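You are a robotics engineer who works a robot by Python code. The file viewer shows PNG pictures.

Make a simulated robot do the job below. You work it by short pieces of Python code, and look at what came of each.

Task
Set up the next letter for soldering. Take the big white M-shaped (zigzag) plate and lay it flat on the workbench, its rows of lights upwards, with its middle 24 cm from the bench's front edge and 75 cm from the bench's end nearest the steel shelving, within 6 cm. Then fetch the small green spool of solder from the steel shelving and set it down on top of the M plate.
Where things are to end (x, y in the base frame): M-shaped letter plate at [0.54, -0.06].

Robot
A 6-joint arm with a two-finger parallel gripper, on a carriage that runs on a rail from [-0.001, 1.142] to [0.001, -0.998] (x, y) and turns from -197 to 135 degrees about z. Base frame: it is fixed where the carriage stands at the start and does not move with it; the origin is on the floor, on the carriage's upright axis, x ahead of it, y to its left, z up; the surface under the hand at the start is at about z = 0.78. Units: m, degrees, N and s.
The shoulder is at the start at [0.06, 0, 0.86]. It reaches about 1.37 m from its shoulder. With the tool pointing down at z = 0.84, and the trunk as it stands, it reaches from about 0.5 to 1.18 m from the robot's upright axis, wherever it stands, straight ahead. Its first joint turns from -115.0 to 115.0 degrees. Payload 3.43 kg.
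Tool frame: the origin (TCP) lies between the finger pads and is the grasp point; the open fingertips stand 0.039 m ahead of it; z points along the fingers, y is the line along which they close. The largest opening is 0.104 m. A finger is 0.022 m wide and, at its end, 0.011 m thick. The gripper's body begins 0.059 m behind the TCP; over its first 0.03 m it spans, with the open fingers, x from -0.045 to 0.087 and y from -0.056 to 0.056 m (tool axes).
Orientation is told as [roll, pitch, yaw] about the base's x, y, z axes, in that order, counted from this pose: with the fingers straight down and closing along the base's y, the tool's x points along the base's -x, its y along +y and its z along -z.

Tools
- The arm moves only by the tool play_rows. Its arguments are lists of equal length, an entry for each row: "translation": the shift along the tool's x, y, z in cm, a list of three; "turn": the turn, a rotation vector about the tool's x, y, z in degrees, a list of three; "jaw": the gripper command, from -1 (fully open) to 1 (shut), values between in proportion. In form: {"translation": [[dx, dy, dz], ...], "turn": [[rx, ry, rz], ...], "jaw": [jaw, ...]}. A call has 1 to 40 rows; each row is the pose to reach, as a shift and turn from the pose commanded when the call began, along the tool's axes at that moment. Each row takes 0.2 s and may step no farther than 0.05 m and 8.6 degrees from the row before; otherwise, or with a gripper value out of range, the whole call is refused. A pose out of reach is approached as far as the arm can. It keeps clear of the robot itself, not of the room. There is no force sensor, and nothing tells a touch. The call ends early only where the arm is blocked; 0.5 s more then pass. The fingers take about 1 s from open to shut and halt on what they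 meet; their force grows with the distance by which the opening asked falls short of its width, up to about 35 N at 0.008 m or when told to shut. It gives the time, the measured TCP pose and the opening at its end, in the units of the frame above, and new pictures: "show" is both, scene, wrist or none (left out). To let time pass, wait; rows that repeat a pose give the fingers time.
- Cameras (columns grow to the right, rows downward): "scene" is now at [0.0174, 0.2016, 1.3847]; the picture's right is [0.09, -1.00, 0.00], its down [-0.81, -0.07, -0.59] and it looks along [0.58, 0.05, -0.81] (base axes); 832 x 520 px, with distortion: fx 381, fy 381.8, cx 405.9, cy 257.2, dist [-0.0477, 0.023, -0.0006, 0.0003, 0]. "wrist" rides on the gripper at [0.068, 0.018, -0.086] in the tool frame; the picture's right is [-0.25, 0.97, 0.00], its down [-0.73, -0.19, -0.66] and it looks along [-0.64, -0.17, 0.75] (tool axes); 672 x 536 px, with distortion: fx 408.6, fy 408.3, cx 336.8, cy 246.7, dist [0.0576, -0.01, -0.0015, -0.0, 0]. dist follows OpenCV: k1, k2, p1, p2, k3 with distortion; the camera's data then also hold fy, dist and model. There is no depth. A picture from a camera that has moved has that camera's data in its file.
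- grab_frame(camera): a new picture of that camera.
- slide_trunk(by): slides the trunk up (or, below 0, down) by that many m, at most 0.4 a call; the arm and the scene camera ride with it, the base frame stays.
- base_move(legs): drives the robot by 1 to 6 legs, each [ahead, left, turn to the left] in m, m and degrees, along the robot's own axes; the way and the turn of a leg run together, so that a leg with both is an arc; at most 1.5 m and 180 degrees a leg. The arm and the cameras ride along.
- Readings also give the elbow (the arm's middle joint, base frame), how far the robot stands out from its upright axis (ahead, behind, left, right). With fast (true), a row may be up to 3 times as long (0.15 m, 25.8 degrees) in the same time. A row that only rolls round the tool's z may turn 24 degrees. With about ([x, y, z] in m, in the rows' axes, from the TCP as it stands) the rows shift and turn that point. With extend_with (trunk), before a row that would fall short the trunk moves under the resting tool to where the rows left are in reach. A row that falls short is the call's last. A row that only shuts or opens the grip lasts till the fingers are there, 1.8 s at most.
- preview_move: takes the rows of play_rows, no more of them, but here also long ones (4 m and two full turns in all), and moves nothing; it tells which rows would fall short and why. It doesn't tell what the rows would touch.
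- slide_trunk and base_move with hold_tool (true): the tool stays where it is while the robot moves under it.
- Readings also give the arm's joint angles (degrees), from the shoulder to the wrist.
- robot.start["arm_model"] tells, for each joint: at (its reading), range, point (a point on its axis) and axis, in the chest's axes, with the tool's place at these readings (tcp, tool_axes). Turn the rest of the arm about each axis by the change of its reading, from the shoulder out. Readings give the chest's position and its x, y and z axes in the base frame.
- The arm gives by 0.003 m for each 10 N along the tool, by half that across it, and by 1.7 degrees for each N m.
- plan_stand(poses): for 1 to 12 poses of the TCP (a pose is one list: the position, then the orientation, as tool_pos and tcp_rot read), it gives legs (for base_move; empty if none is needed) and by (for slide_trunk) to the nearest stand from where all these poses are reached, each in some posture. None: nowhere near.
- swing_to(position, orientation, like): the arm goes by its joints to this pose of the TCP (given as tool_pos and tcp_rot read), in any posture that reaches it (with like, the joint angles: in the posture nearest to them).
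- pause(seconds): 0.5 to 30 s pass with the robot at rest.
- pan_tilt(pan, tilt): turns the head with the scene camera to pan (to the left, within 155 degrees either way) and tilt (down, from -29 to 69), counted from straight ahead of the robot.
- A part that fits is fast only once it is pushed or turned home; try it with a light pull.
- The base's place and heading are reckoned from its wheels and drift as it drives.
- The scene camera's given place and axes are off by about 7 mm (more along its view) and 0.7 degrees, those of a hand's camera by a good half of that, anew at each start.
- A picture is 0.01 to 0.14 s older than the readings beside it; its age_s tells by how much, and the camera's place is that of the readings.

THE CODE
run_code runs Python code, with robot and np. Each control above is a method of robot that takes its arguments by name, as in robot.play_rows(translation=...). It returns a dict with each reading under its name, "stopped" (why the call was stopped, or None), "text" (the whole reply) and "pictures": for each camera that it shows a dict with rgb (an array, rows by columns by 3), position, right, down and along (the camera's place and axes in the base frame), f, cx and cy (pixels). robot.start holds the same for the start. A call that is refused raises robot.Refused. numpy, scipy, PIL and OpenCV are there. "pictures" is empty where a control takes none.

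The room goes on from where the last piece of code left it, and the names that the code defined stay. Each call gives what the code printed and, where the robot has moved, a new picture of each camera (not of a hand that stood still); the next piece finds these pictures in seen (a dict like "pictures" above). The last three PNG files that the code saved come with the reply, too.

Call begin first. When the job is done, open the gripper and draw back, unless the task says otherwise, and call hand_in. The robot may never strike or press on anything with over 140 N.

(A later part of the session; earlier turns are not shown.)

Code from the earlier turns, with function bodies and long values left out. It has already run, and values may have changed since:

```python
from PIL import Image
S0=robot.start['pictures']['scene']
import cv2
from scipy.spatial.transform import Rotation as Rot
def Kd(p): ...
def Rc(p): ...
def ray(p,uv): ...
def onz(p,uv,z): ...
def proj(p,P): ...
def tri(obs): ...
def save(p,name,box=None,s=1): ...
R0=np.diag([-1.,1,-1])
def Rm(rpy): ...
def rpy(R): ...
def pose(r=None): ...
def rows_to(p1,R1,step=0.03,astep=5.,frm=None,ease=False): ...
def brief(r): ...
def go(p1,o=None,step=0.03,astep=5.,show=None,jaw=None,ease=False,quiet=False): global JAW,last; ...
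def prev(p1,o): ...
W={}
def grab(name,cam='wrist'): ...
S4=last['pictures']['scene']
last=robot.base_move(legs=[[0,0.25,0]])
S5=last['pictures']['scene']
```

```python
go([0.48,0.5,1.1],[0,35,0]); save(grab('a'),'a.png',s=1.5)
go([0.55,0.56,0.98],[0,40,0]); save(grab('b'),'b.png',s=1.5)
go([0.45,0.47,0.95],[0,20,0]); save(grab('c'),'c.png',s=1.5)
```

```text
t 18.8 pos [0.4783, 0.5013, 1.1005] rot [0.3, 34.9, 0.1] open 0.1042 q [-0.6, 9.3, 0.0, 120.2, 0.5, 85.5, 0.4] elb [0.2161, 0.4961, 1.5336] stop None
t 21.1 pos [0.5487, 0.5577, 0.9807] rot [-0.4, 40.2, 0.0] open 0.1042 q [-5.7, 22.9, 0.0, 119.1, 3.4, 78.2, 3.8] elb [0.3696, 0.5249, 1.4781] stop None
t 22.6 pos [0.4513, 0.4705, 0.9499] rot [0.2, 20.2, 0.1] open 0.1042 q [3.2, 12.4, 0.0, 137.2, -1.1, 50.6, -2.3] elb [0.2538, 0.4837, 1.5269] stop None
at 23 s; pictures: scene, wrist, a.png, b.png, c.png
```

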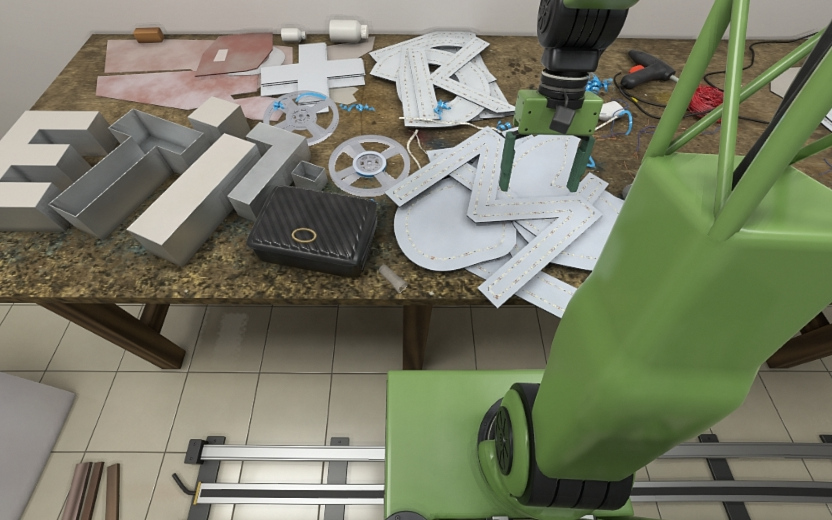

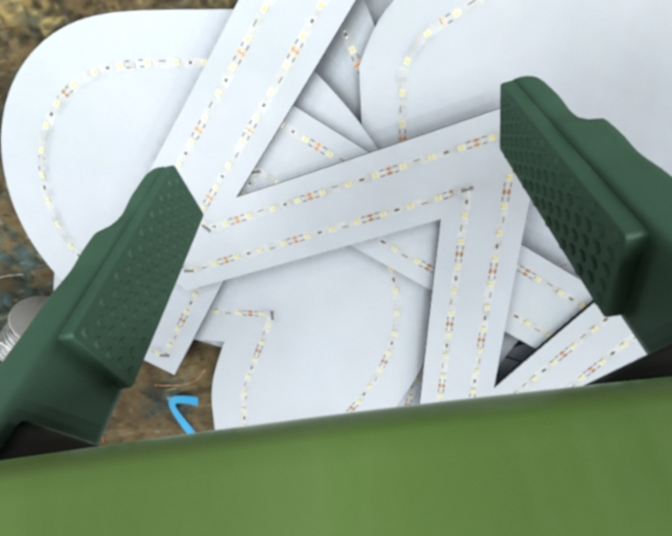

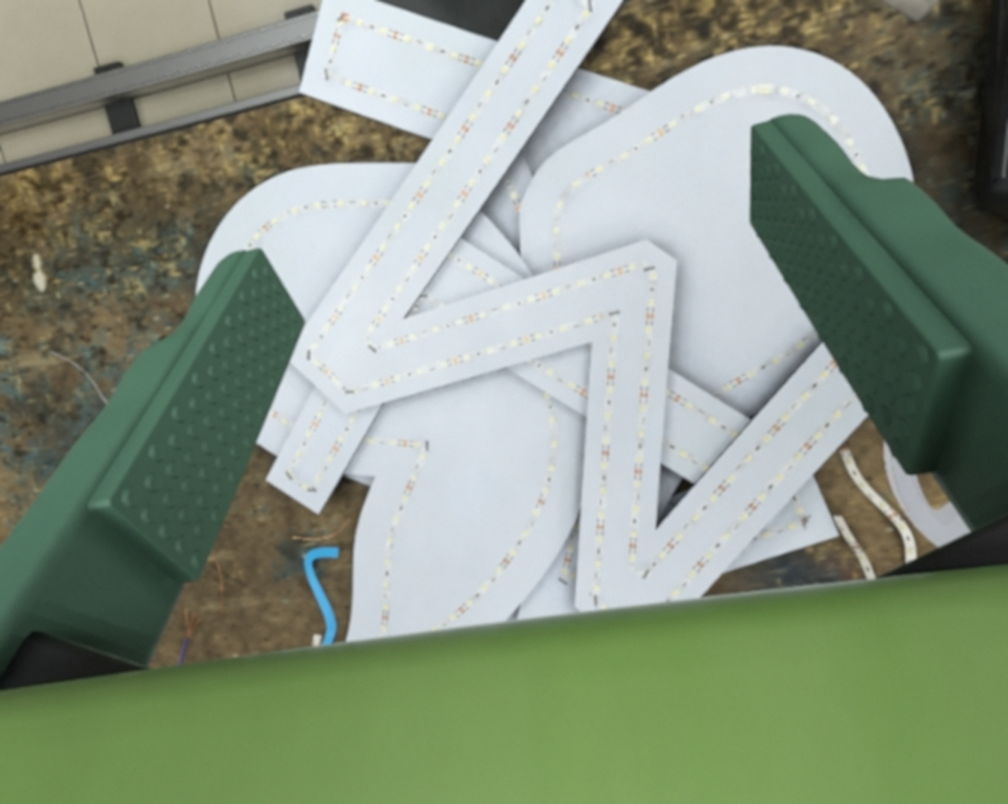

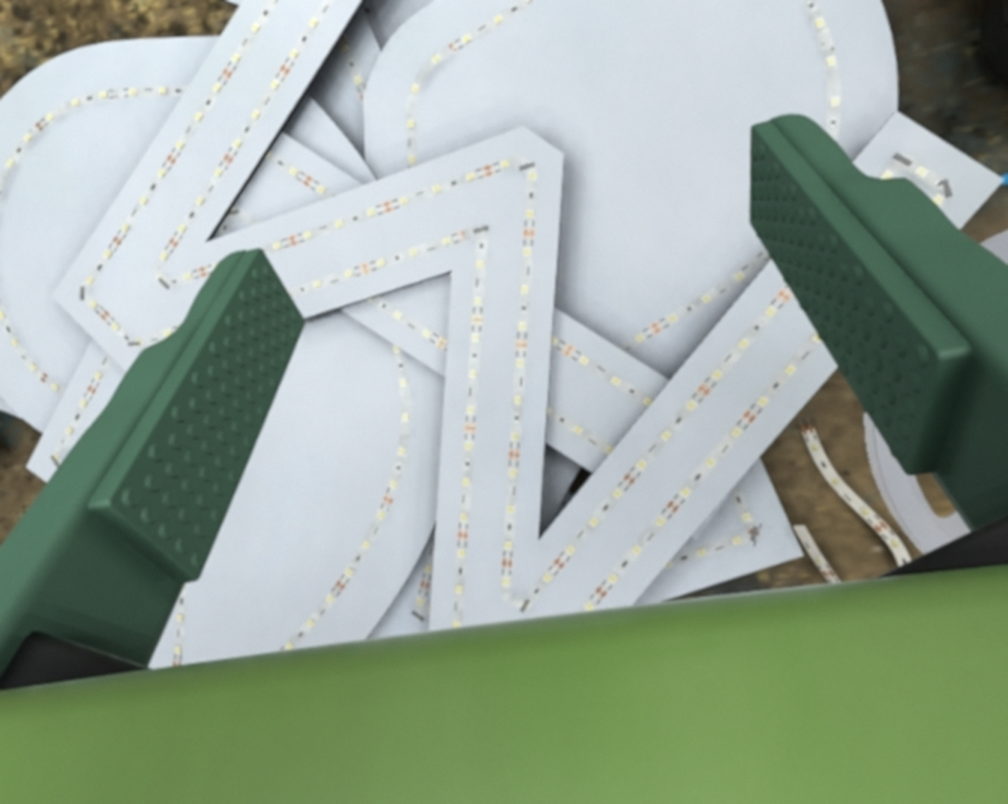

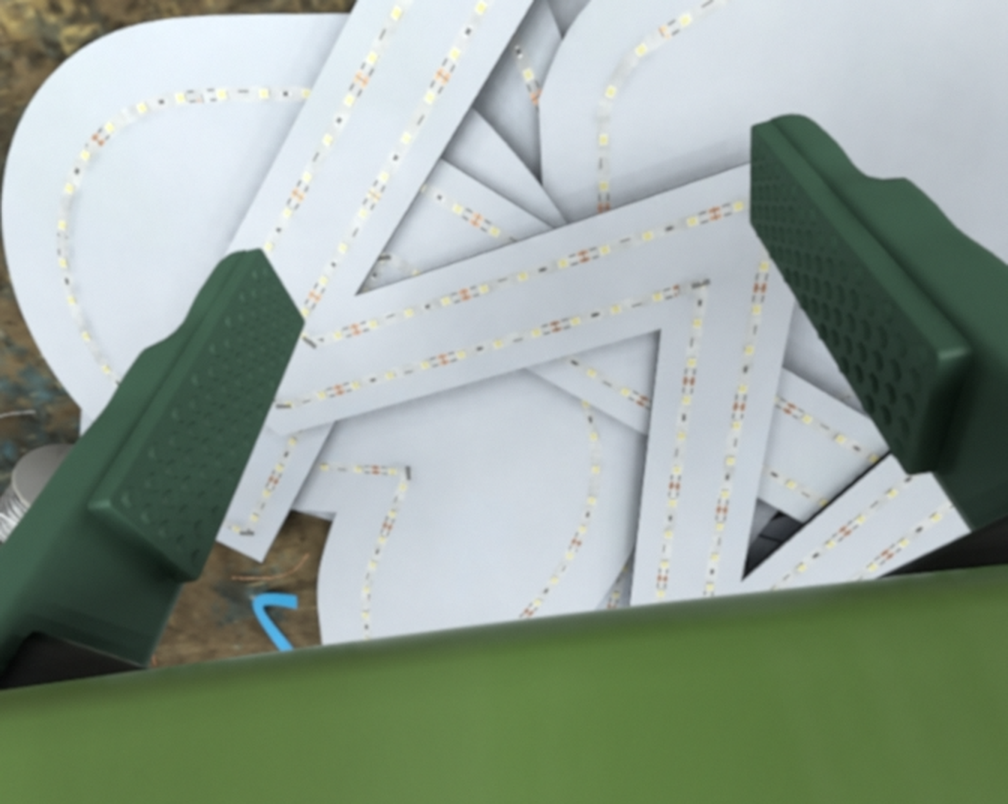

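```python
def Ryp(yaw,pitch): return Rot.from_euler('ZY',[yaw,pitch],degrees=True).as_matrix()@R0
go([0.52,0.58,0.96],Ryp(-60,10)); save(grab('d'),'a.png',s=1.5)
go([0.53,0.56,0.92],Ryp(-100,0)); save(grab('e'),'b.png',s=1.5)
go([0.53,0.47,0.96],Ryp(0,15)); grab('f')
go([0.53,0.45,0.94],Ryp(80,5)); save(grab('g'),'c.png',s=1.5)
```

```text
t 25.6 pos [0.5216, 0.5804, 0.9585] rot [0.1, 9.7, -60.2] open 0.1042 q [-6.4, 11.9, 0.0, 134.2, 14.4, 38.6, 55.0] elb [0.2472, 0.516, 1.5273] stop None
t 28.1 pos [0.5306, 0.5592, 0.9217] rot [-0.1, 0.0, -100.0] open 0.1042 q [-7.7, 14.2, 0.0, 137.4, 0.1, 28.4, 107.9] elb [0.2724, 0.5242, 1.5151] stop None
t 32.8 pos [0.5286, 0.4701, 0.9583] rot [0.3, 15.0, 0.1] open 0.1042 q [2.9, 14.8, 0.0, 129.9, -0.6, 50.2, -2.4] elb [0.2792, 0.485, 1.5159] stop None
t 36.6 pos [0.5308, 0.451, 0.9394] rot [-0.3, 5.3, 80.1] open 0.1042 q [3.0, 12.6, 0.0, 136.3, -10.1, 31.8, -74.3] elb [0.2515, 0.4844, 1.524] stop None
at 37 s; pictures: scene, wrist, a.png, b.png, c.png
```

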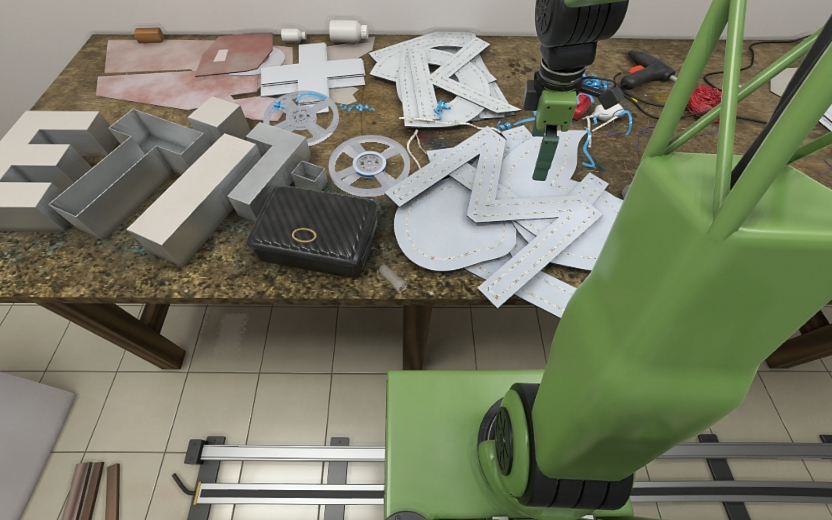

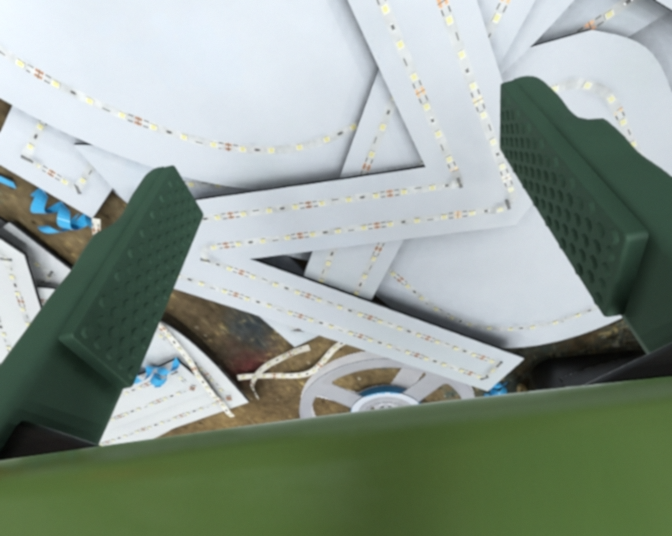

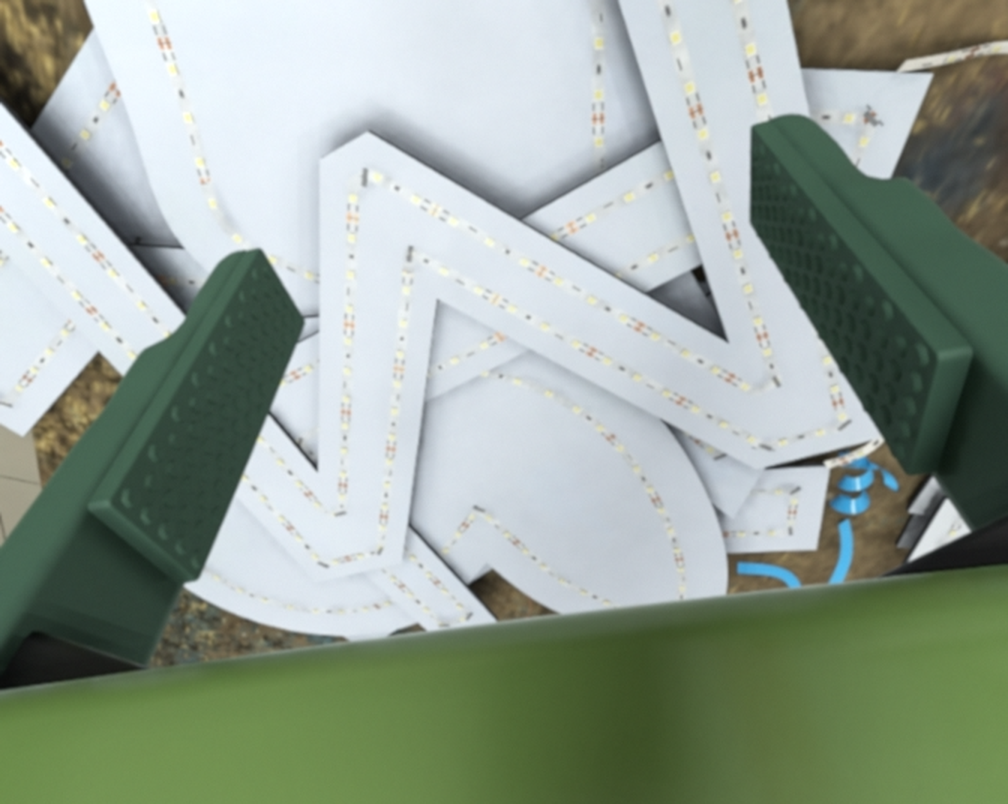

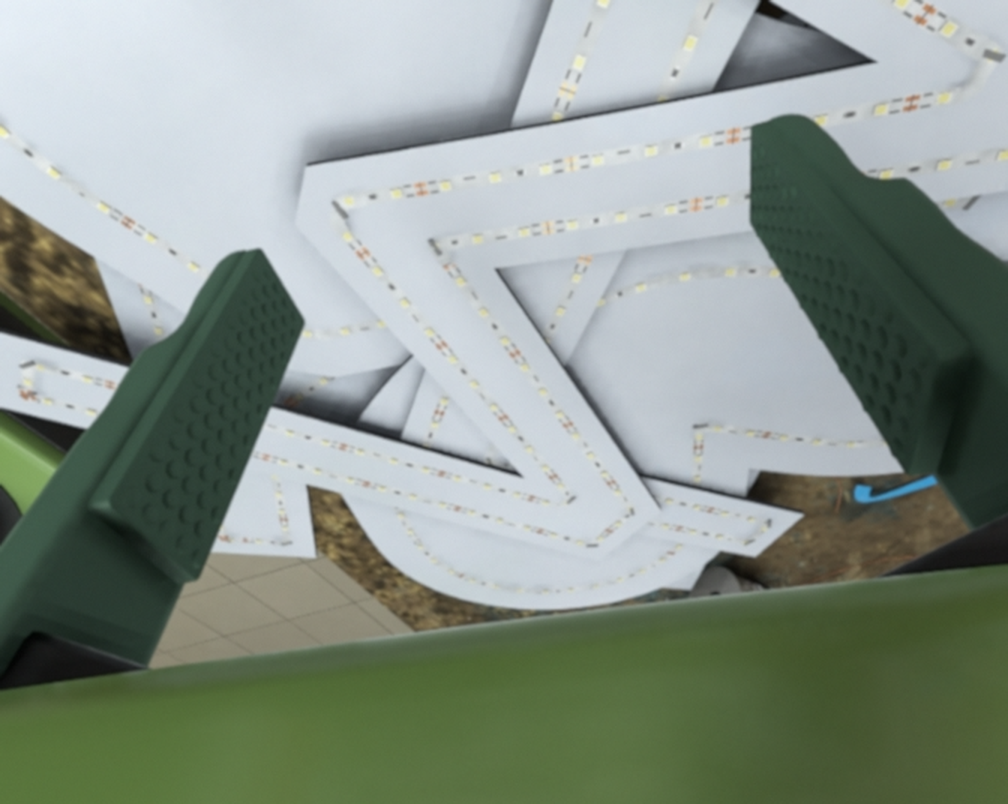

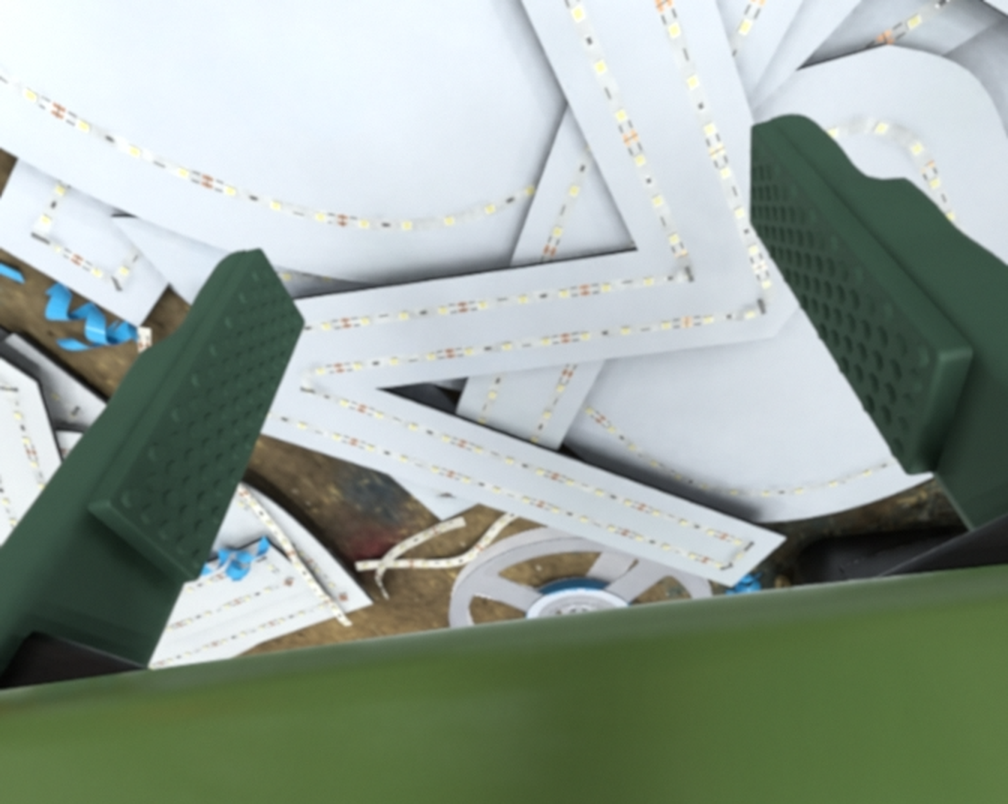

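```python
from scipy.optimize import least_squares
OBS={'m1':dict(a=(614,313),b=(481,230),c=(700,284),d=(410,254),e=(434,246),g=(689,273)),
'm2':dict(a=(649,268),b=(527,166),d=(365,177),e=(340,209),g=(762,306)),
'm3':dict(a=(372,348),b=(164,283),c=(309,342),d=(340,513),e=(571,499)),
'm4':dict(a=(645,575),b=(525,605),d=(777,382),e=(994,55),g=(308,388)),
'c1':dict(a=(591,344),b=(452,272),c=(661,329),d=(438,299),e=(496,268),g=(636,249)),
'c2':dict(a=(403,319),b=(207,241),c=(356,295),d=(318,471),e=(523,477)),
'c3':dict(a=(657,528),b=(540,539),c=(743,581),d=(727,343),e=(875,62),g=(379,388)),
'f1':dict(a=(427,445),c=(408,472),d=(477,509),e=(699,427)),
'v1':dict(a=(643,239),b=(521,126),d=(320,160)),
'v2':dict(a=(677,261),b=(563,155),d=(369,131),e=(306,164)),
'bar_cu':dict(b=(561,345),c=(785,404),d=(570,228),e=(567,92),g=(567,375)),
'bar_cu2':dict(b=(437,337),c=(641,399),d=(497,339),e=(584,265),g=(553,238)),
'lowcorner':dict(a=(838,536),b=(803,556),d=(933,73)),
'leg2a':dict(b=(897,111),g=(785,538)),
'barend':dict(a=(319,513),c=(261,562),e=(803,515)),
}
OBS={k:{v:(np.array(uv)+0.5)/1.5-0.5 for v,uv in d.items()} for k,d in OBS.items()}
def corr(p,he,dv=np.zeros(6)):
    q=dict(p); R=Rc(p)
    Rn=Rot.from_rotvec(dv[3:]).as_matrix()@R@Rot.from_rotvec(he[3:]).as_matrix()
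    q['position']=np.array(p['position'])+R@he[:3]+dv[:3]
    q['right'],q['down'],q['along']=Rn.T
    return q
def BA(OBS,sig=0.7):
    names=list(OBS); views=sorted({v for d in OBS.values() for v in d})
    X0=np.array([tri([(W[v],uv) for v,uv in OBS[n].items()])[0] for n in names])
    def f(x):
        he=x[:6]; dv=x[6:6+6*len(views)].reshape(-1,6); X=x[6+6*len(views):].reshape(-1,3)
        res=[he[:3]/0.004,he[3:]/0.007,(dv[:,:3]/0.0007).ravel(),(dv[:,3:]/0.003).ravel()]
        for j,v in enumerate(views):
            c=corr(W[v],he,dv[j]); idx=[i for i,n in enumerate(names) if v in OBS[n]]
            res.append(((proj(c,X[idx])-np.array([OBS[names[i]][v] for i in idx]))/sig).ravel())
        return np.concatenate(res)
    s=least_squares(f,np.r_[np.zeros(6+6*len(views)),X0.ravel()],loss='soft_l1',x_scale=0.001)
    x=s.x; he=x[:6]; dv=x[6:6+6*len(views)].reshape(-1,6); X=x[6+6*len(views):].reshape(-1,3)
    C={v:corr(W[v],he,dv[j]) for j,v in enumerate(views)}
    sd=np.sqrt(np.diag(np.linalg.inv(s.jac.T@s.jac)))
    return he,C,dict(zip(names,X)),dict(zip(names,X0)),sd
HE,C,X,X0,sd=BA(OBS)
print(HE[:3],np.degrees(HE[3:]),sd[:6],sd[-3:])
for n in X: print(n,X[n],X0[n],[np.round(np.linalg.norm(proj(C[v],X[n])[0]-uv),1) for v,uv in OBS[n].items()])
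```

```text
[0.0006 0.0006 0.0037] [-0.1931  0.0679 -0.0984] [0.001  0.0014 0.0021 0.0034 0.0035 0.0051] [0.0015 0.002  0.0028]
m1 [0.4877 0.5273 0.8087] [0.4857 0.5274 0.8056] [np.float64(0.2), np.float64(0.6), np.float64(0.4), np.float64(0.4), np.float64(1.0), np.float64(0.2)]
m2 [0.4648 0.5535 0.8089] [0.4619 0.5542 0.8049] [np.float64(0.6), np.float64(0.2), np.float64(0.2), np.float64(0.2), np.float64(0.2)]
m3 [0.4782 0.3619 0.8044] [0.4757 0.3593 0.8024] [np.float64(0.4), np.float64(0.2), np.float64(0.3), np.float64(0.2), np.float64(0.1)]
m4 [0.661  0.5149 0.8111] [0.6632 0.5141 0.8075] [np.float64(0.6), np.float64(0.3), np.float64(0.4), np.float64(0.2), np.float64(0.3)]
c1 [0.5035 0.5097 0.8077] [0.502  0.5094 0.8046] [np.float64(0.8), np.float64(0.4), np.float64(0.7), np.float64(0.5), np.float64(0.3), np.float64(0.4)]
c2 [0.4626 0.3891 0.8042] [0.4598 0.3866 0.8018] [np.float64(0.8), np.float64(0.3), np.float64(0.3), np.float64(0.4), np.float64(0.4)]
c3 [0.6313 0.5274 0.8112] [0.6325 0.5273 0.8083] [np.float64(0.7), np.float64(1.3), np.float64(0.3), np.float64(0.8), np.float64(0.3), np.float64(0.7)]
f1 [0.5523 0.3834 0.7993] [0.5514 0.3813 0.797 ] [np.float64(0.2), np.float64(0.1), np.float64(0.2), np.float64(0.1)]
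v1 [0.4459 0.5536 0.8053] [0.4428 0.5541 0.8048] [np.float64(0.3), np.float64(0.3), np.float64(0.3)]
v2 [0.4636 0.5706 0.8079] [0.4605 0.5716 0.8031] [np.float64(0.4), np.float64(0.9), np.float64(0.2), np.float64(0.5)]
bar_cu [0.5489 0.5552 0.8044] [0.5482 0.5558 0.8036] [np.float64(4.1), np.float64(1.0), np.float64(0.3), np.float64(0.3), np.float64(4.8)]
bar_cu2 [0.5331 0.4961 0.8053] [0.5322 0.4949 0.8012] [np.float64(1.7), np.float64(2.1), np.float64(0.9), np.float64(0.8), np.float64(4.7)]
lowcorner [0.6635 0.6425 0.7845] [0.663  0.6436 0.7842] [np.float64(0.1), np.float64(0.1), np.float64(0.2)]
leg2a [0.4815 0.7013 0.8108] [0.4795 0.7046 0.8078] [np.float64(0.0), np.float64(0.0)]
barend [0.5874 0.2933 0.8013] [0.5873 0.2899 0.7989] [np.float64(0.3), np.float64(0.2), np.float64(0.2)]
at 37 s; pictures: none, as the robot has not moved
```

```python
A_=np.array([X[n] for n in ['m1','m2','m3','m4','c1','c2','c3','v2','leg2a']])
PL=np.linalg.lstsq(np.c_[A_[:,:2],np.ones(len(A_))],A_[:,2],rcond=None)[0]; print(PL, np.c_[A_[:,:2],np.ones(len(A_))]@PL-A_[:,2])
# finger mask of the wrist view (open)
FM=np.ones((536,672),np.uint8)
cv2.fillPoly(FM,[np.array([(0,370),(85,235),(150,160),(182,160),(210,215),(140,385),(108,440),(340,405),(590,378),(640,352),(600,318),(495,150),(495,78),(530,68),(610,112),(672,165),(672,536),(0,536)])],0)
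def ortho(p,pl,xr,yr,res=0.0005,mask=FM):
    xs=np.arange(xr[1],xr[0],-res); ys=np.arange(yr[1],yr[0],-res)
    Y,Xx=np.meshgrid(ys,xs); Z=pl[0]*Xx+pl[1]*Y+pl[2]
    Q=(np.stack([Xx,Y,Z],-1)-p['position'])@Rc(p)
    a=Q[...,0]/Q[...,2]; b=Q[...,1]/Q[...,2]; r2=a*a+b*b; k1,k2,p1,p2,k3=p['dist']
    rad=1+k1*r2+k2*r2*r2
    u=(a*rad+2*p1*a*b+p2*(r2+2*a*a))*p['f']+p['cx']; v=(b*rad+p1*(r2+2*b*b)+2*p2*a*b)*p['fy']+p['cy']
    u=u.astype(np.float32);v=v.astype(np.float32)
    im=cv2.remap(np.ascontiguousarray(p['rgb']),u,v,cv2.INTER_CUBIC)
    m=cv2.remap(mask if mask is not None else np.ones(p['rgb'].shape[:2],np.uint8),u,v,cv2.INTER_NEAREST)*(Q[...,2]>0)*(r2<2.2)
    return im*m[...,None].astype(np.uint8),m>0
def grid(im,xr,yr,res,step=0.05):
    im=im.copy()
    for x in np.arange(np.ceil(xr[0]/step)*step,xr[1],step):
        v=int(round((xr[1]-x)/res)); cv2.line(im,(0,v),(im.shape[1],v),(255,0,0),1); cv2.putText(im,'%.2f'%x,(2,v-3),0,0.45,(255,0,0),1)
    for y in np.arange(np.ceil(yr[0]/step)*step,yr[1],step):
        u=int(round((yr[1]-y)/res)); cv2.line(im,(u,0),(u,im.shape[0]),(255,0,0),1); cv2.putText(im,'%.2f'%y,(u+2,12),0,0.45,(255,0,0),1)
    return im
xr,yr=(0.25,0.75),(0.26,0.76)
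im,m=ortho(C['a'],PL,xr,yr)
for v in 'bgd':
    i2,m2=ortho(C[v],PL,xr,yr); im[~m&m2]=i2[~m&m2]; m|=m2
Image.fromarray(grid(im,xr,yr,0.0005)).save('a.png')
i2,_=ortho(S4,PL,xr,yr,mask=None); Image.fromarray(grid(i2,xr,yr,0.0005)).save('b.png')
```

```text
[0.0209 0.02   0.7872] [-0.0007 -0.0009  0.0001  0.0002  0.0003  0.0004 -0.0003  0.0004  0.0005]
at 37 s; pictures: a.png, b.png
```

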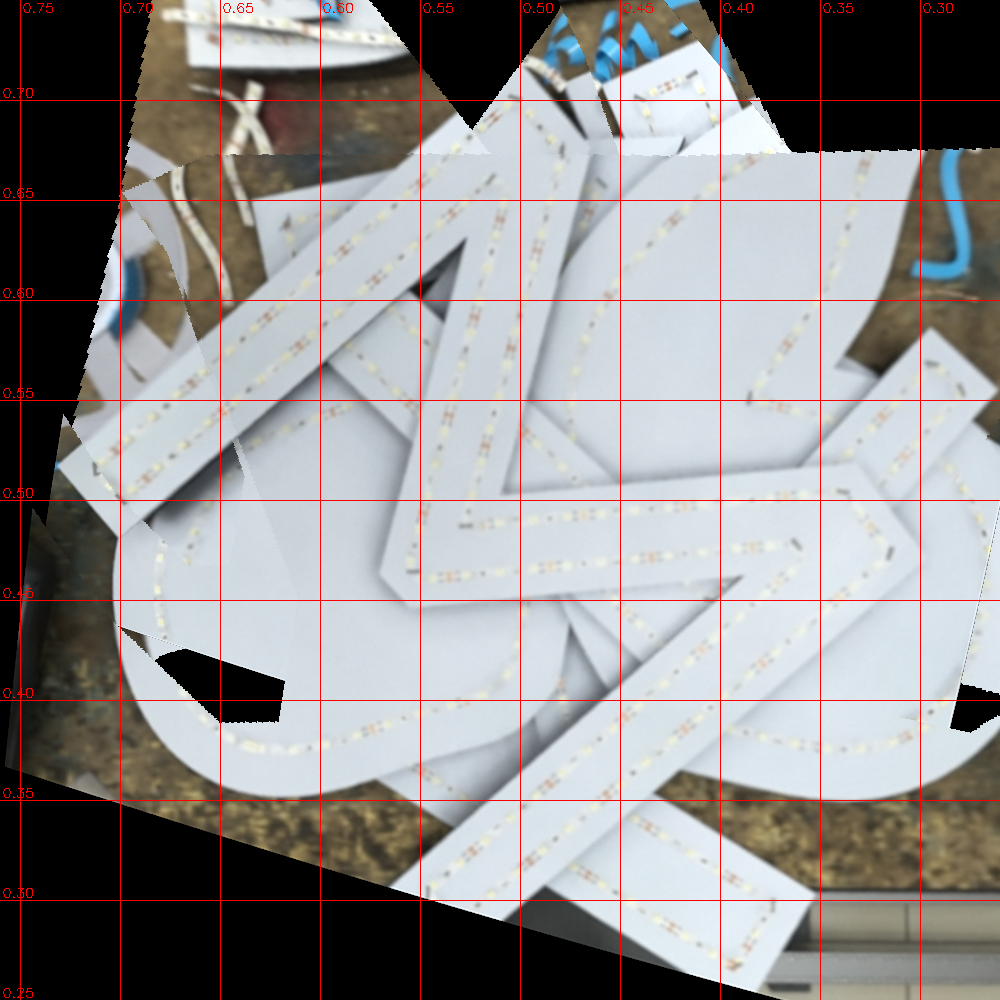

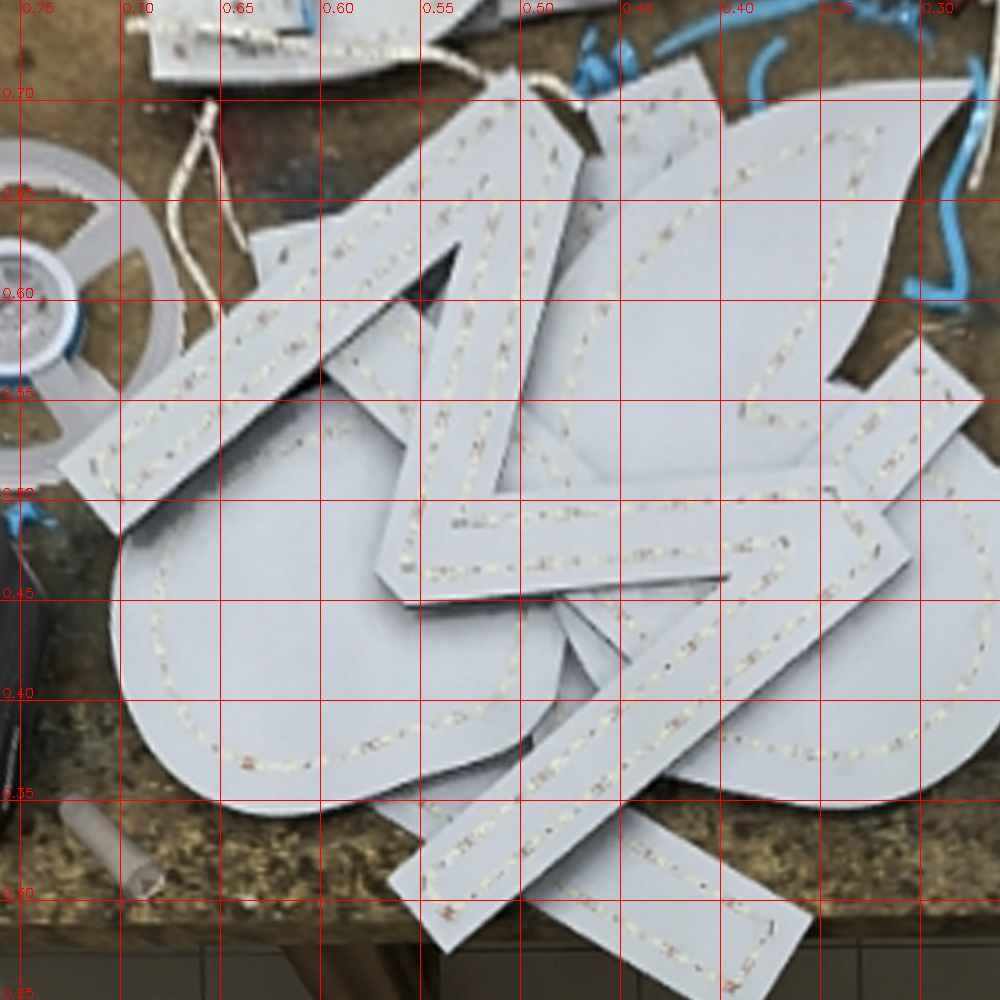

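```python
pp=np.array([(58,467),(515,68),(588,152),(501,494),(850,463),(921,555),(450,955),(390,884),(741,575),(413,608),(379,573),(466,238),(119,537)])
MP=np.c_[0.75-pp[:,1]*0.0005,0.76-pp[:,0]*0.0005]
def cen(P):
    x,y=P.T; x1,y1=np.roll(x,-1),np.roll(y,-1); c=x*y1-x1*y; A=c.sum()/2
    return abs(A),np.array([((x+x1)*c).sum(),((y+y1)*c).sum()])/(6*A)
print(cen(MP)); print(MP)
ax=(MP[0]-MP[1])/np.linalg.norm(MP[0]-MP[1])+(MP[6]-MP[5])/np.linalg.norm(MP[6]-MP[5]); ax/=np.linalg.norm(ax); bx=np.array([-ax[1],ax[0]])
u=MP@ax; v=MP@bx; print('size',np.ptp(u),np.ptp(v),'bbox centre',ax*(u.min()+u.max())/2+bx*(v.min()+v.max())/2, np.degrees(np.arctan2(ax[1],ax[0])))
def sweep(x,y,h=0.01,hy=None,zs=np.arange(0.775,0.825,0.0005),views='abcdefg'):
    hy=hy or h; best=[]
    for z in zs:
        P=[]
        for v in views:
            im,m=ortho(C[v],(0,0,z),(x-h,x+h),(y-hy,y+hy))
            if m.all():
                g=im.astype(np.float32); g=g-cv2.GaussianBlur(g,(0,0),5); g=cv2.GaussianBlur(g,(0,0),1).ravel(); P.append((g-g.mean())/np.linalg.norm(g-g.mean()))
        if len(P)<3: best.append((-1,z,0)); continue
        P=np.array(P); G=P@P.T; n=len(P); best.append(((G.sum()-n)/(n*n-n),z,n))
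    return np.round(max(best),4)
C['f']=corr(W['f'],HE)
for n,(x,y) in dict(M1=(0.492,0.47),M2=(0.468,0.47),M3=(0.55,0.535),M4=(0.58,0.505),M5=(0.49,0.42),bar1=(0.525,0.487),bar2=(0.555,0.56),bar3=(0.44,0.445),flame1=(0.56,0.473),flame2=(0.59,0.47),flame3=(0.547,0.37),round1=(0.43,0.5),round2=(0.405,0.51),round3=(0.545,0.59),round4=(0.385,0.57),table=(0.6,0.28),table2=(0.33,0.37),table3=(0.66,0.62)).items():
    print(n,sweep(x,y,0.008,views='abcdeg'), round(PL@[x,y,1],4))
```

```text
(np.float64(0.04832587499999996), array([0.505 , 0.5016]))
[[0.5165 0.731 ]
 [0.716  0.5025]
 [0.674  0.466 ]
 [0.503  0.5095]
 [0.5185 0.335 ]
 [0.4725 0.2995]
 [0.2725 0.535 ]
 [0.308  0.565 ]
 [0.4625 0.3895]
 [0.446  0.5535]
 [0.4635 0.5705]
 [0.631  0.527 ]
 [0.4815 0.7005]]
size 0.3142725713709715 0.31697892942891626 bbox centre [0.4935 0.518 ] 130.7317718740256
M1 [0.7589 0.8075 6.    ] 0.8069
M2 [0.8014 0.807  6.    ] 0.8064
M3 [0.709 0.81  6.   ] 0.8094
M4 [0.7369 0.8095 6.    ] 0.8095
M5 [0.7667 0.806  4.    ] 0.8059
bar1 [0.785  0.8045 6.    ] 0.8079
bar2 [0.6945 0.806  6.    ] 0.81
bar3 [0.7341 0.802  4.    ] 0.8053
flame1 [0.6181 0.801  6.    ] 0.8084
flame2 [0.7207 0.801  5.    ] 0.809
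flame3 [0.8945 0.7975 4.    ] 0.8061
round1 [0.8206 0.795  4.    ] 0.8062
round2 [0.7727 0.795  3.    ] 0.8059
round3 [0.6574 0.7965 4.    ] 0.8104
round4 [0.7933 0.794  3.    ] 0.8067
table [0.2629 0.7795 3.    ] 0.8054
table2 [-1.      0.8245  0.    ] 0.8015
table3 [0.9497 0.7895 3.    ] 0.8134
at 37 s; pictures: none, as the robot has not moved
```

```python
save(W['c'],'a.png',(110,140,250,260),7)
save(W['c'],'b.png',(470,55,610,175),7)
def intool(p):
    t,R=p['tool']; return R.T@(p['position']-t),R.T@Rc(p)
cs=[intool(corr(W[v],HE)) for v in W]
CT=np.mean([c[0] for c in cs],0); CR=Rot.from_matrix([c[1] for c in cs]).mean().as_matrix()
print(CT,CR,np.std([c[0] for c in cs],0))
PT=dict(W['a']); PT['position']=CT; PT['right'],PT['down'],PT['along']=CR.T
for uv,y in [((174,166),-0.0521),((203,214),-0.0521),((501,85),0.0521),((501,146),0.0521),((60,338),-0.0521),((128,386),-0.0521),((626,236),0.0521),((606,315),0.0521)]:
    r_=ray(PT,[uv])[0]; print(uv,CT+r_*(y-CT[1])/r_[1])
```

```text
[ 0.0657  0.0169 -0.0845] [[-0.2511 -0.728  -0.638 ]
 [ 0.968  -0.1882 -0.1662]
 [ 0.0009 -0.6593  0.7519]] [0.0009 0.0013 0.0005]
(174, 166) [ 0.012  -0.0521  0.0344]
(203, 214) [-0.0082 -0.0521  0.0345]
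(501, 85) [0.0104 0.0521 0.0382]
(501, 146) [-0.0091  0.0521  0.0372]
(60, 338) [ 0.0142 -0.0521 -0.0351]
(128, 386) [-0.0074 -0.0521 -0.0333]
(626, 236) [ 0.0106  0.0521 -0.0312]
(606, 315) [-0.0102  0.0521 -0.0314]
at 37 s; pictures: a.png, b.png
```

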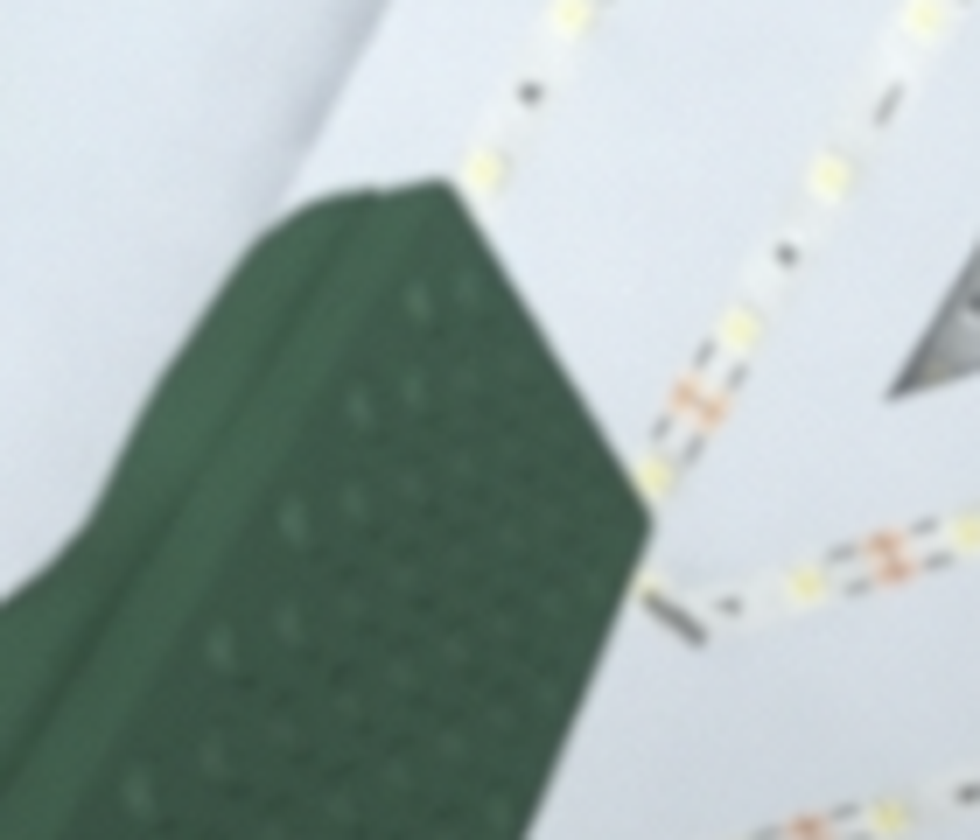

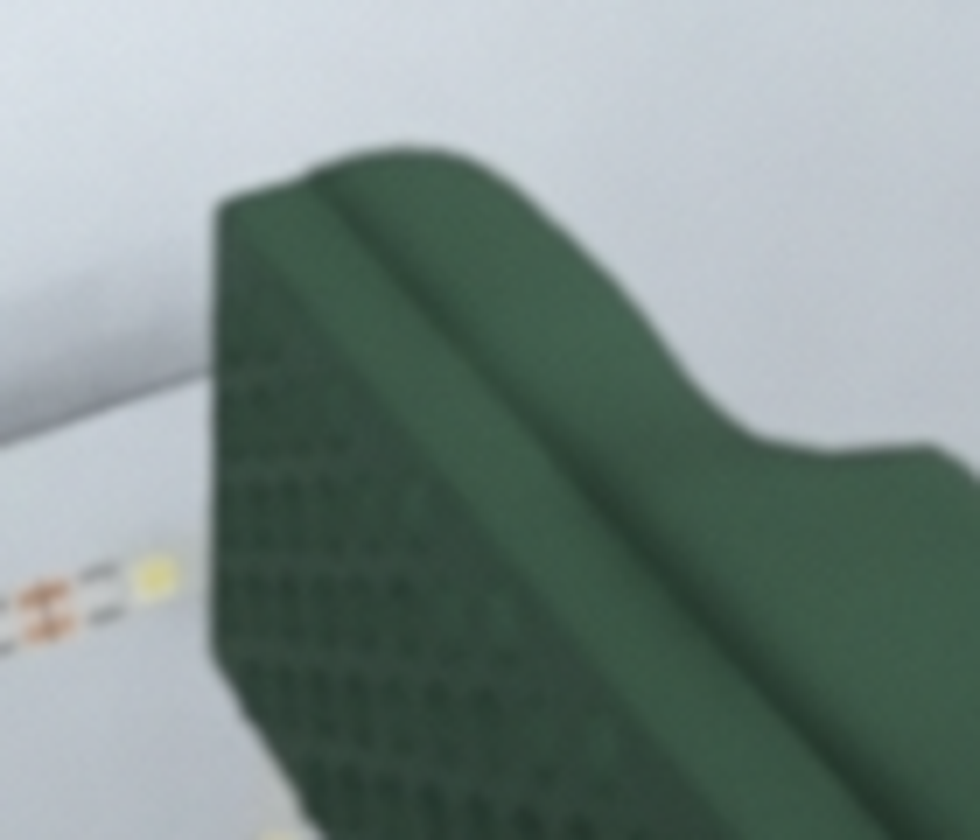

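```python
xr2,yr2=(0.25,0.95),(-0.42,0.33)
i2,_=ortho(S0,(0,0,0.78),xr2,yr2,res=0.0007,mask=None); i2=grid(i2,xr2,yr2,0.0007,0.1)
mid=(cen(MP)[1]+np.array([0.4935,0.518]))/2
def rot2(a): a=np.radians(a); return np.array([[np.cos(a),-np.sin(a)],[np.sin(a),np.cos(a)]])
Q=(MP-mid)@rot2(49.3).T+[0.54,-0.06]
cv2.polylines(i2,[np.c_[(yr2[1]-Q[:,1])/0.0007,(xr2[1]-Q[:,0])/0.0007].astype(np.int32)],True,(0,255,0),2)
Image.fromarray(i2).save('a.png')
go([0.56,0.5,0.97],Ryp(-48.8,0))
last=robot.base_move(legs=[[0,0.11,0]]); print(last['text'])
```

```text
t 42.3 pos [0.5591, 0.4986, 0.9714] rot [0.1, 0.0, -49.1] open 0.1042 q [-0.4, 11.7, 0.0, 131.4, 0.0, 36.8, 49.5] elb [0.2434, 0.4969, 1.5242] stop None
clock: 43.6
tool_pos: [0.5584, 0.6092, 0.9717]
tcp_rot: [0.0, 0.0, -48.9]
opening: 0.1042
joint angles: [-0.4, 11.7, 0.0, 131.3, 0.0, 37.0, 49.3]
elbow: [0.2463, 0.6077, 1.5249]
trunk travel left (down, up): [-0.475, 0.515]
robot x, y, heading: [-0.0011, 0.6058, -0.1]
stands out: [0.619, 0.247, 0.767, 1.833]
chest position: [0.0, 0.6037, 0.8599]
chest axes: [[1.0, 0.0017, 0.0], [-0.0017, 1.0, 0.0], [0.0, 0.0, 1.0]]
head pan, tilt: [0.0, 58.1]
at 44 s; pictures: scene, wrist, a.png
```

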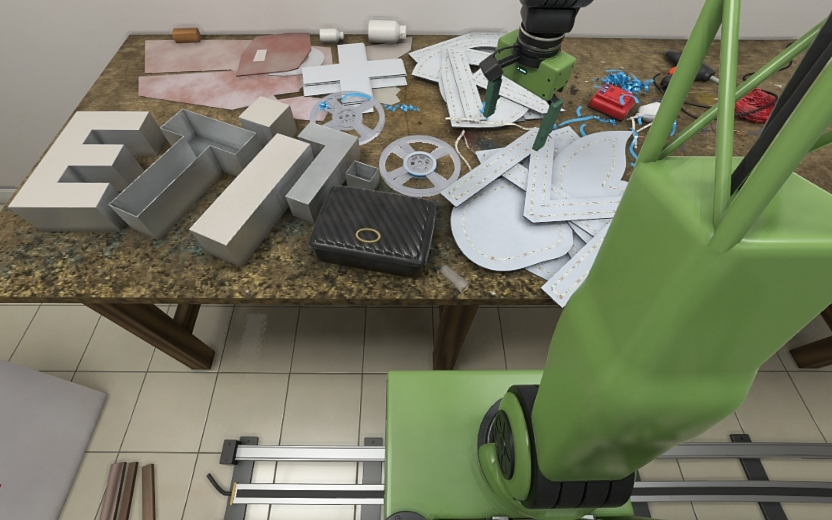

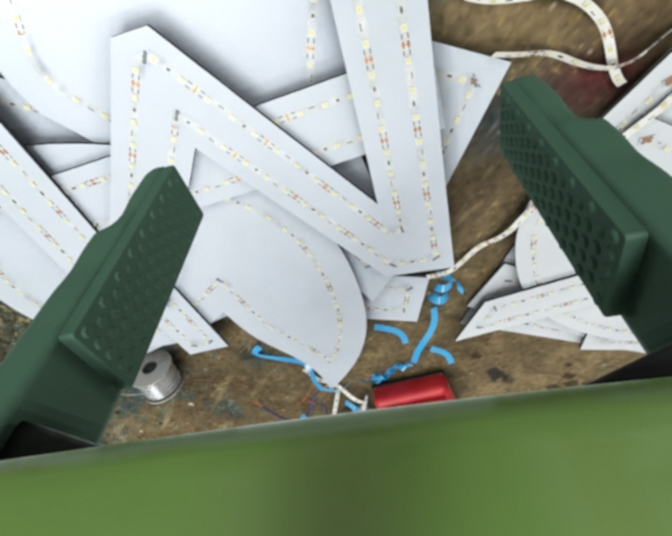

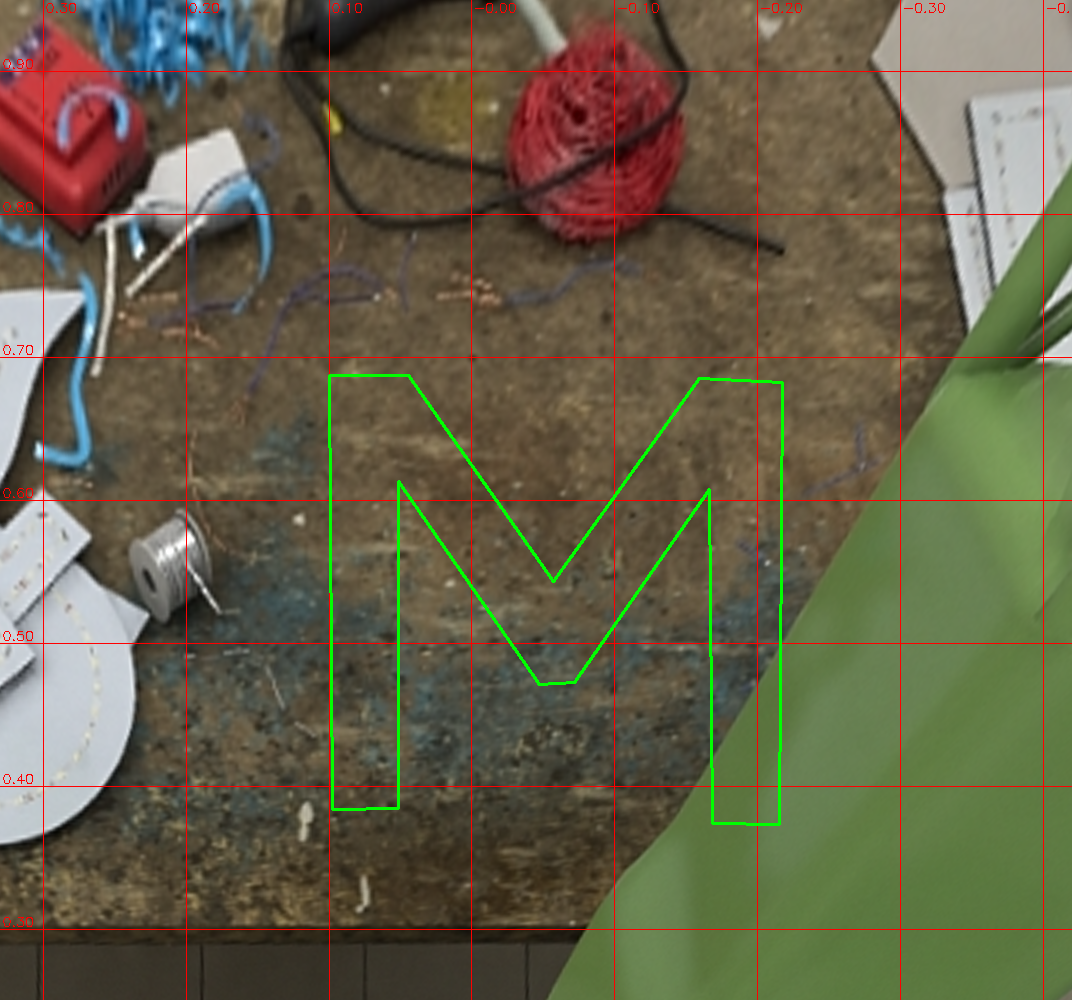

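```python
grab('h')
ld=(MP[1]-MP[0])/np.linalg.norm(MP[1]-MP[0]); ln=np.array([-ld[1],ld[0]])
G=np.array([0.575,0.629])
print(ld,ln,(MP[[0,1,11,12]]-G)@ln)
go([*G,0.89],Ryp(-48.8,0),jaw=-0.45,step=0.02)
last=robot.pause(seconds=0.8); brief(last)
p=corr(grab('i'),HE)
im=p['rgb'].copy()
def drawM(im,p,P2,pl,col=(255,0,0)):
    for i in range(len(P2)):
        s=np.linspace(P2[i],P2[(i+1)%len(P2)],40); s=np.c_[s,s@pl[:2]+pl[2]]
        Q=(s-p['position'])@Rc(p); ok=(Q[:,2]>0.02)&(np.hypot(Q[:,0],Q[:,1])<1.3*Q[:,2])
        if ok.any():
            for u,v in proj(p,s[ok]): cv2.circle(im,(int(round(u)),int(round(v))),1,col,-1)
drawM(im,p,MP,PL)
Image.fromarray(im).resize((1008,804),Image.LANCZOS).save('a.png')
xr3,yr3=(0.48,0.68),(0.52,0.72)
i2,_=ortho(p,PL,xr3,yr3,0.00025,mask=None); Image.fromarray(grid(i2,xr3,yr3,0.00025,0.02)).save('b.png')
```

```text
[ 0.6577 -0.7533] [0.7533 0.6577] [ 0.023   0.023  -0.0249 -0.0234]
t 45.1 pos [0.5735, 0.6295, 0.8915] rot [0.0, 0.0, -48.8] open 0.0746 q [-2.5, 19.0, 0.0, 134.5, 0.0, 26.5, 51.5] elb [0.3262, 0.6161, 1.4961] stop None
t 45.9 pos [0.5737, 0.6294, 0.8915] rot [0.0, 0.0, -49.0] open 0.0746 q [-2.5, 19.0, 0.0, 134.5, 0.0, 26.5, 51.5] elb [0.3262, 0.6161, 1.4961] stop None
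at 46 s; pictures: scene, wrist, a.png, b.png
```

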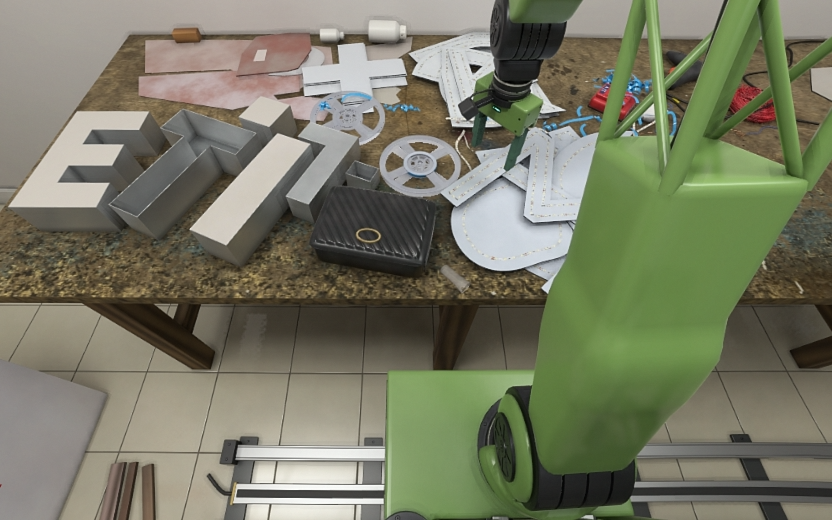

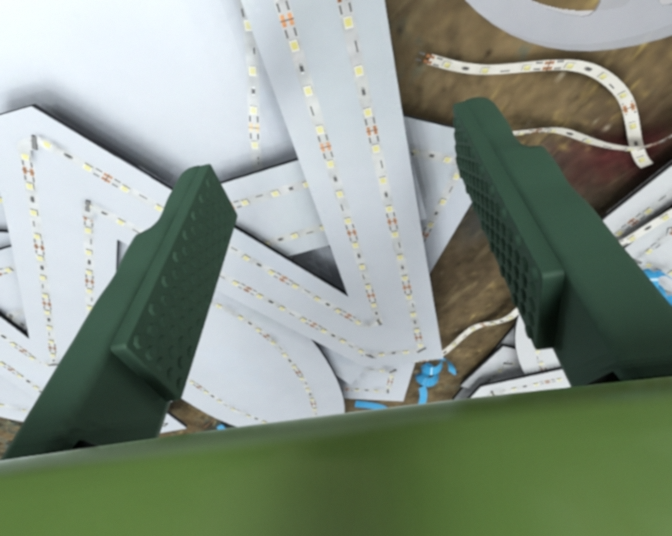

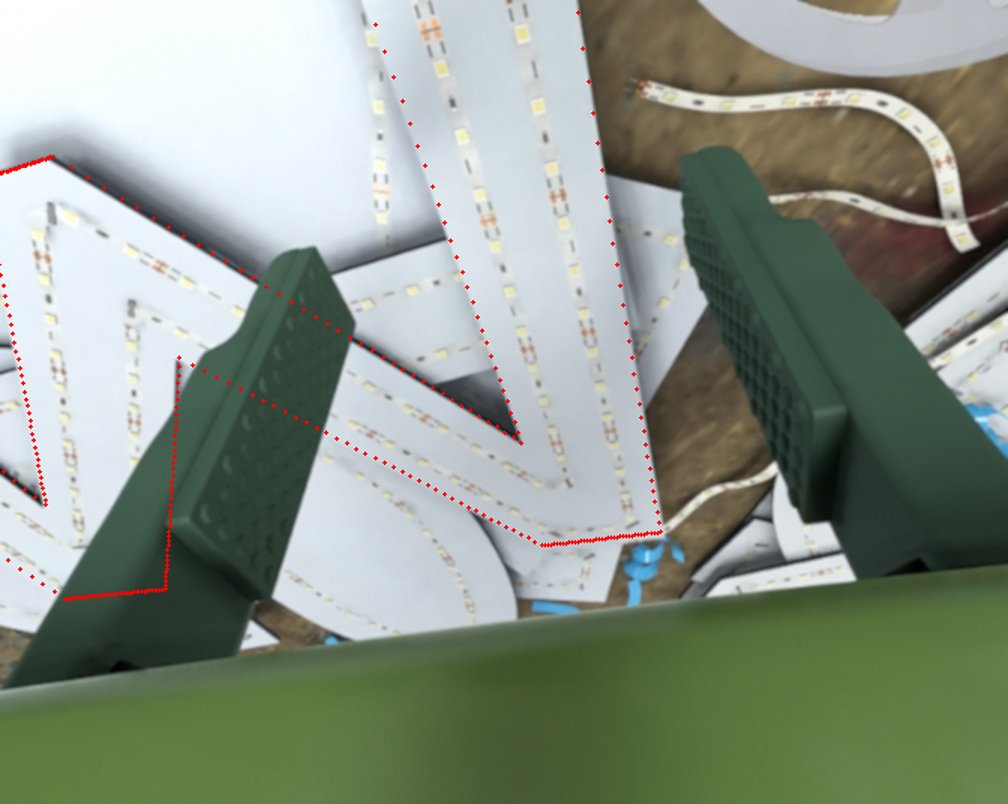

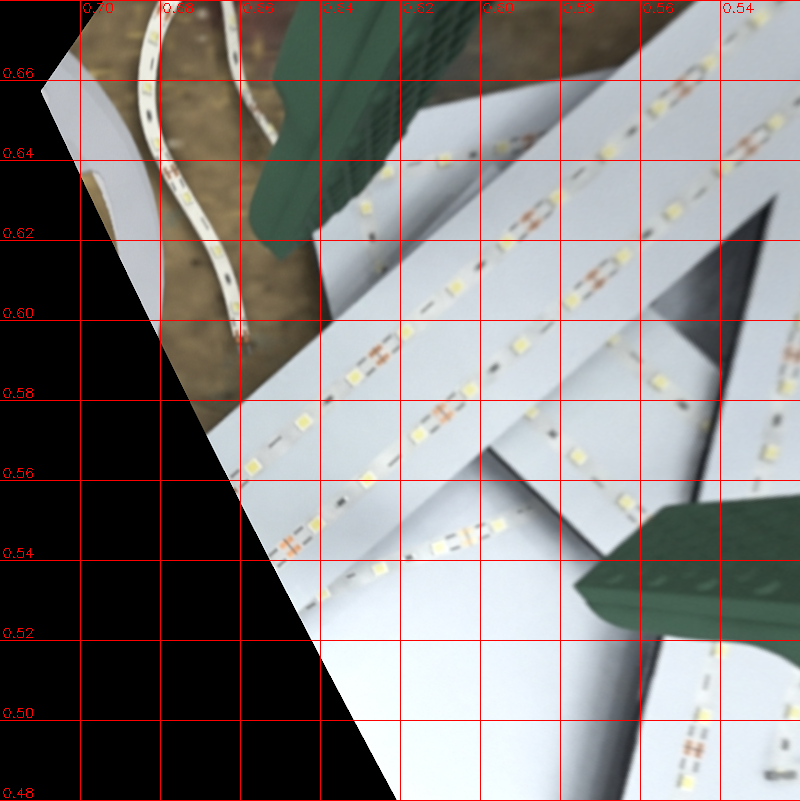

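```python
nM=np.array([-PL[0],-PL[1],1]); nM/=np.linalg.norm(nM)
Rt=Rot.from_rotvec(np.cross([0,0,1],nM)).as_matrix()@Ryp(-48.85,0)
G=np.array([0.5765,0.626]); Gtop=np.r_[G,PL@[*G,1]]
go(Gtop+nM*0.045,Rt,step=0.012)
grab('j')
go(Gtop+nM*0.0275,Rt,step=0.005)
p=corr(grab('k'),HE); im=p['rgb'].copy(); drawM(im,p,MP,PL)
Image.fromarray(im).resize((1008,804),Image.LANCZOS).save('a.png')
s=grab('s1','scene'); save(s,'b.png',(430,90,590,230),6)
print(Gtop+nM*0.0275)
```

```text
t 47.3 pos [0.5766, 0.6267, 0.855] rot [1.6, 0.3, -48.5] open 0.0746 q [-1.7, 22.2, 0.0, 136.6, 3.4, 20.1, 47.0] elb [0.362, 0.6125, 1.4799] stop None
t 48.5 pos [0.5762, 0.6244, 0.8393] rot [1.6, 0.1, -48.9] open 0.0746 q [-1.4, 23.6, 0.0, 137.3, 3.8, 17.9, 46.8] elb [0.3792, 0.6138, 1.4758] stop None
[0.5759 0.6254 0.8393]
at 49 s; pictures: scene, wrist, a.png, b.png
```

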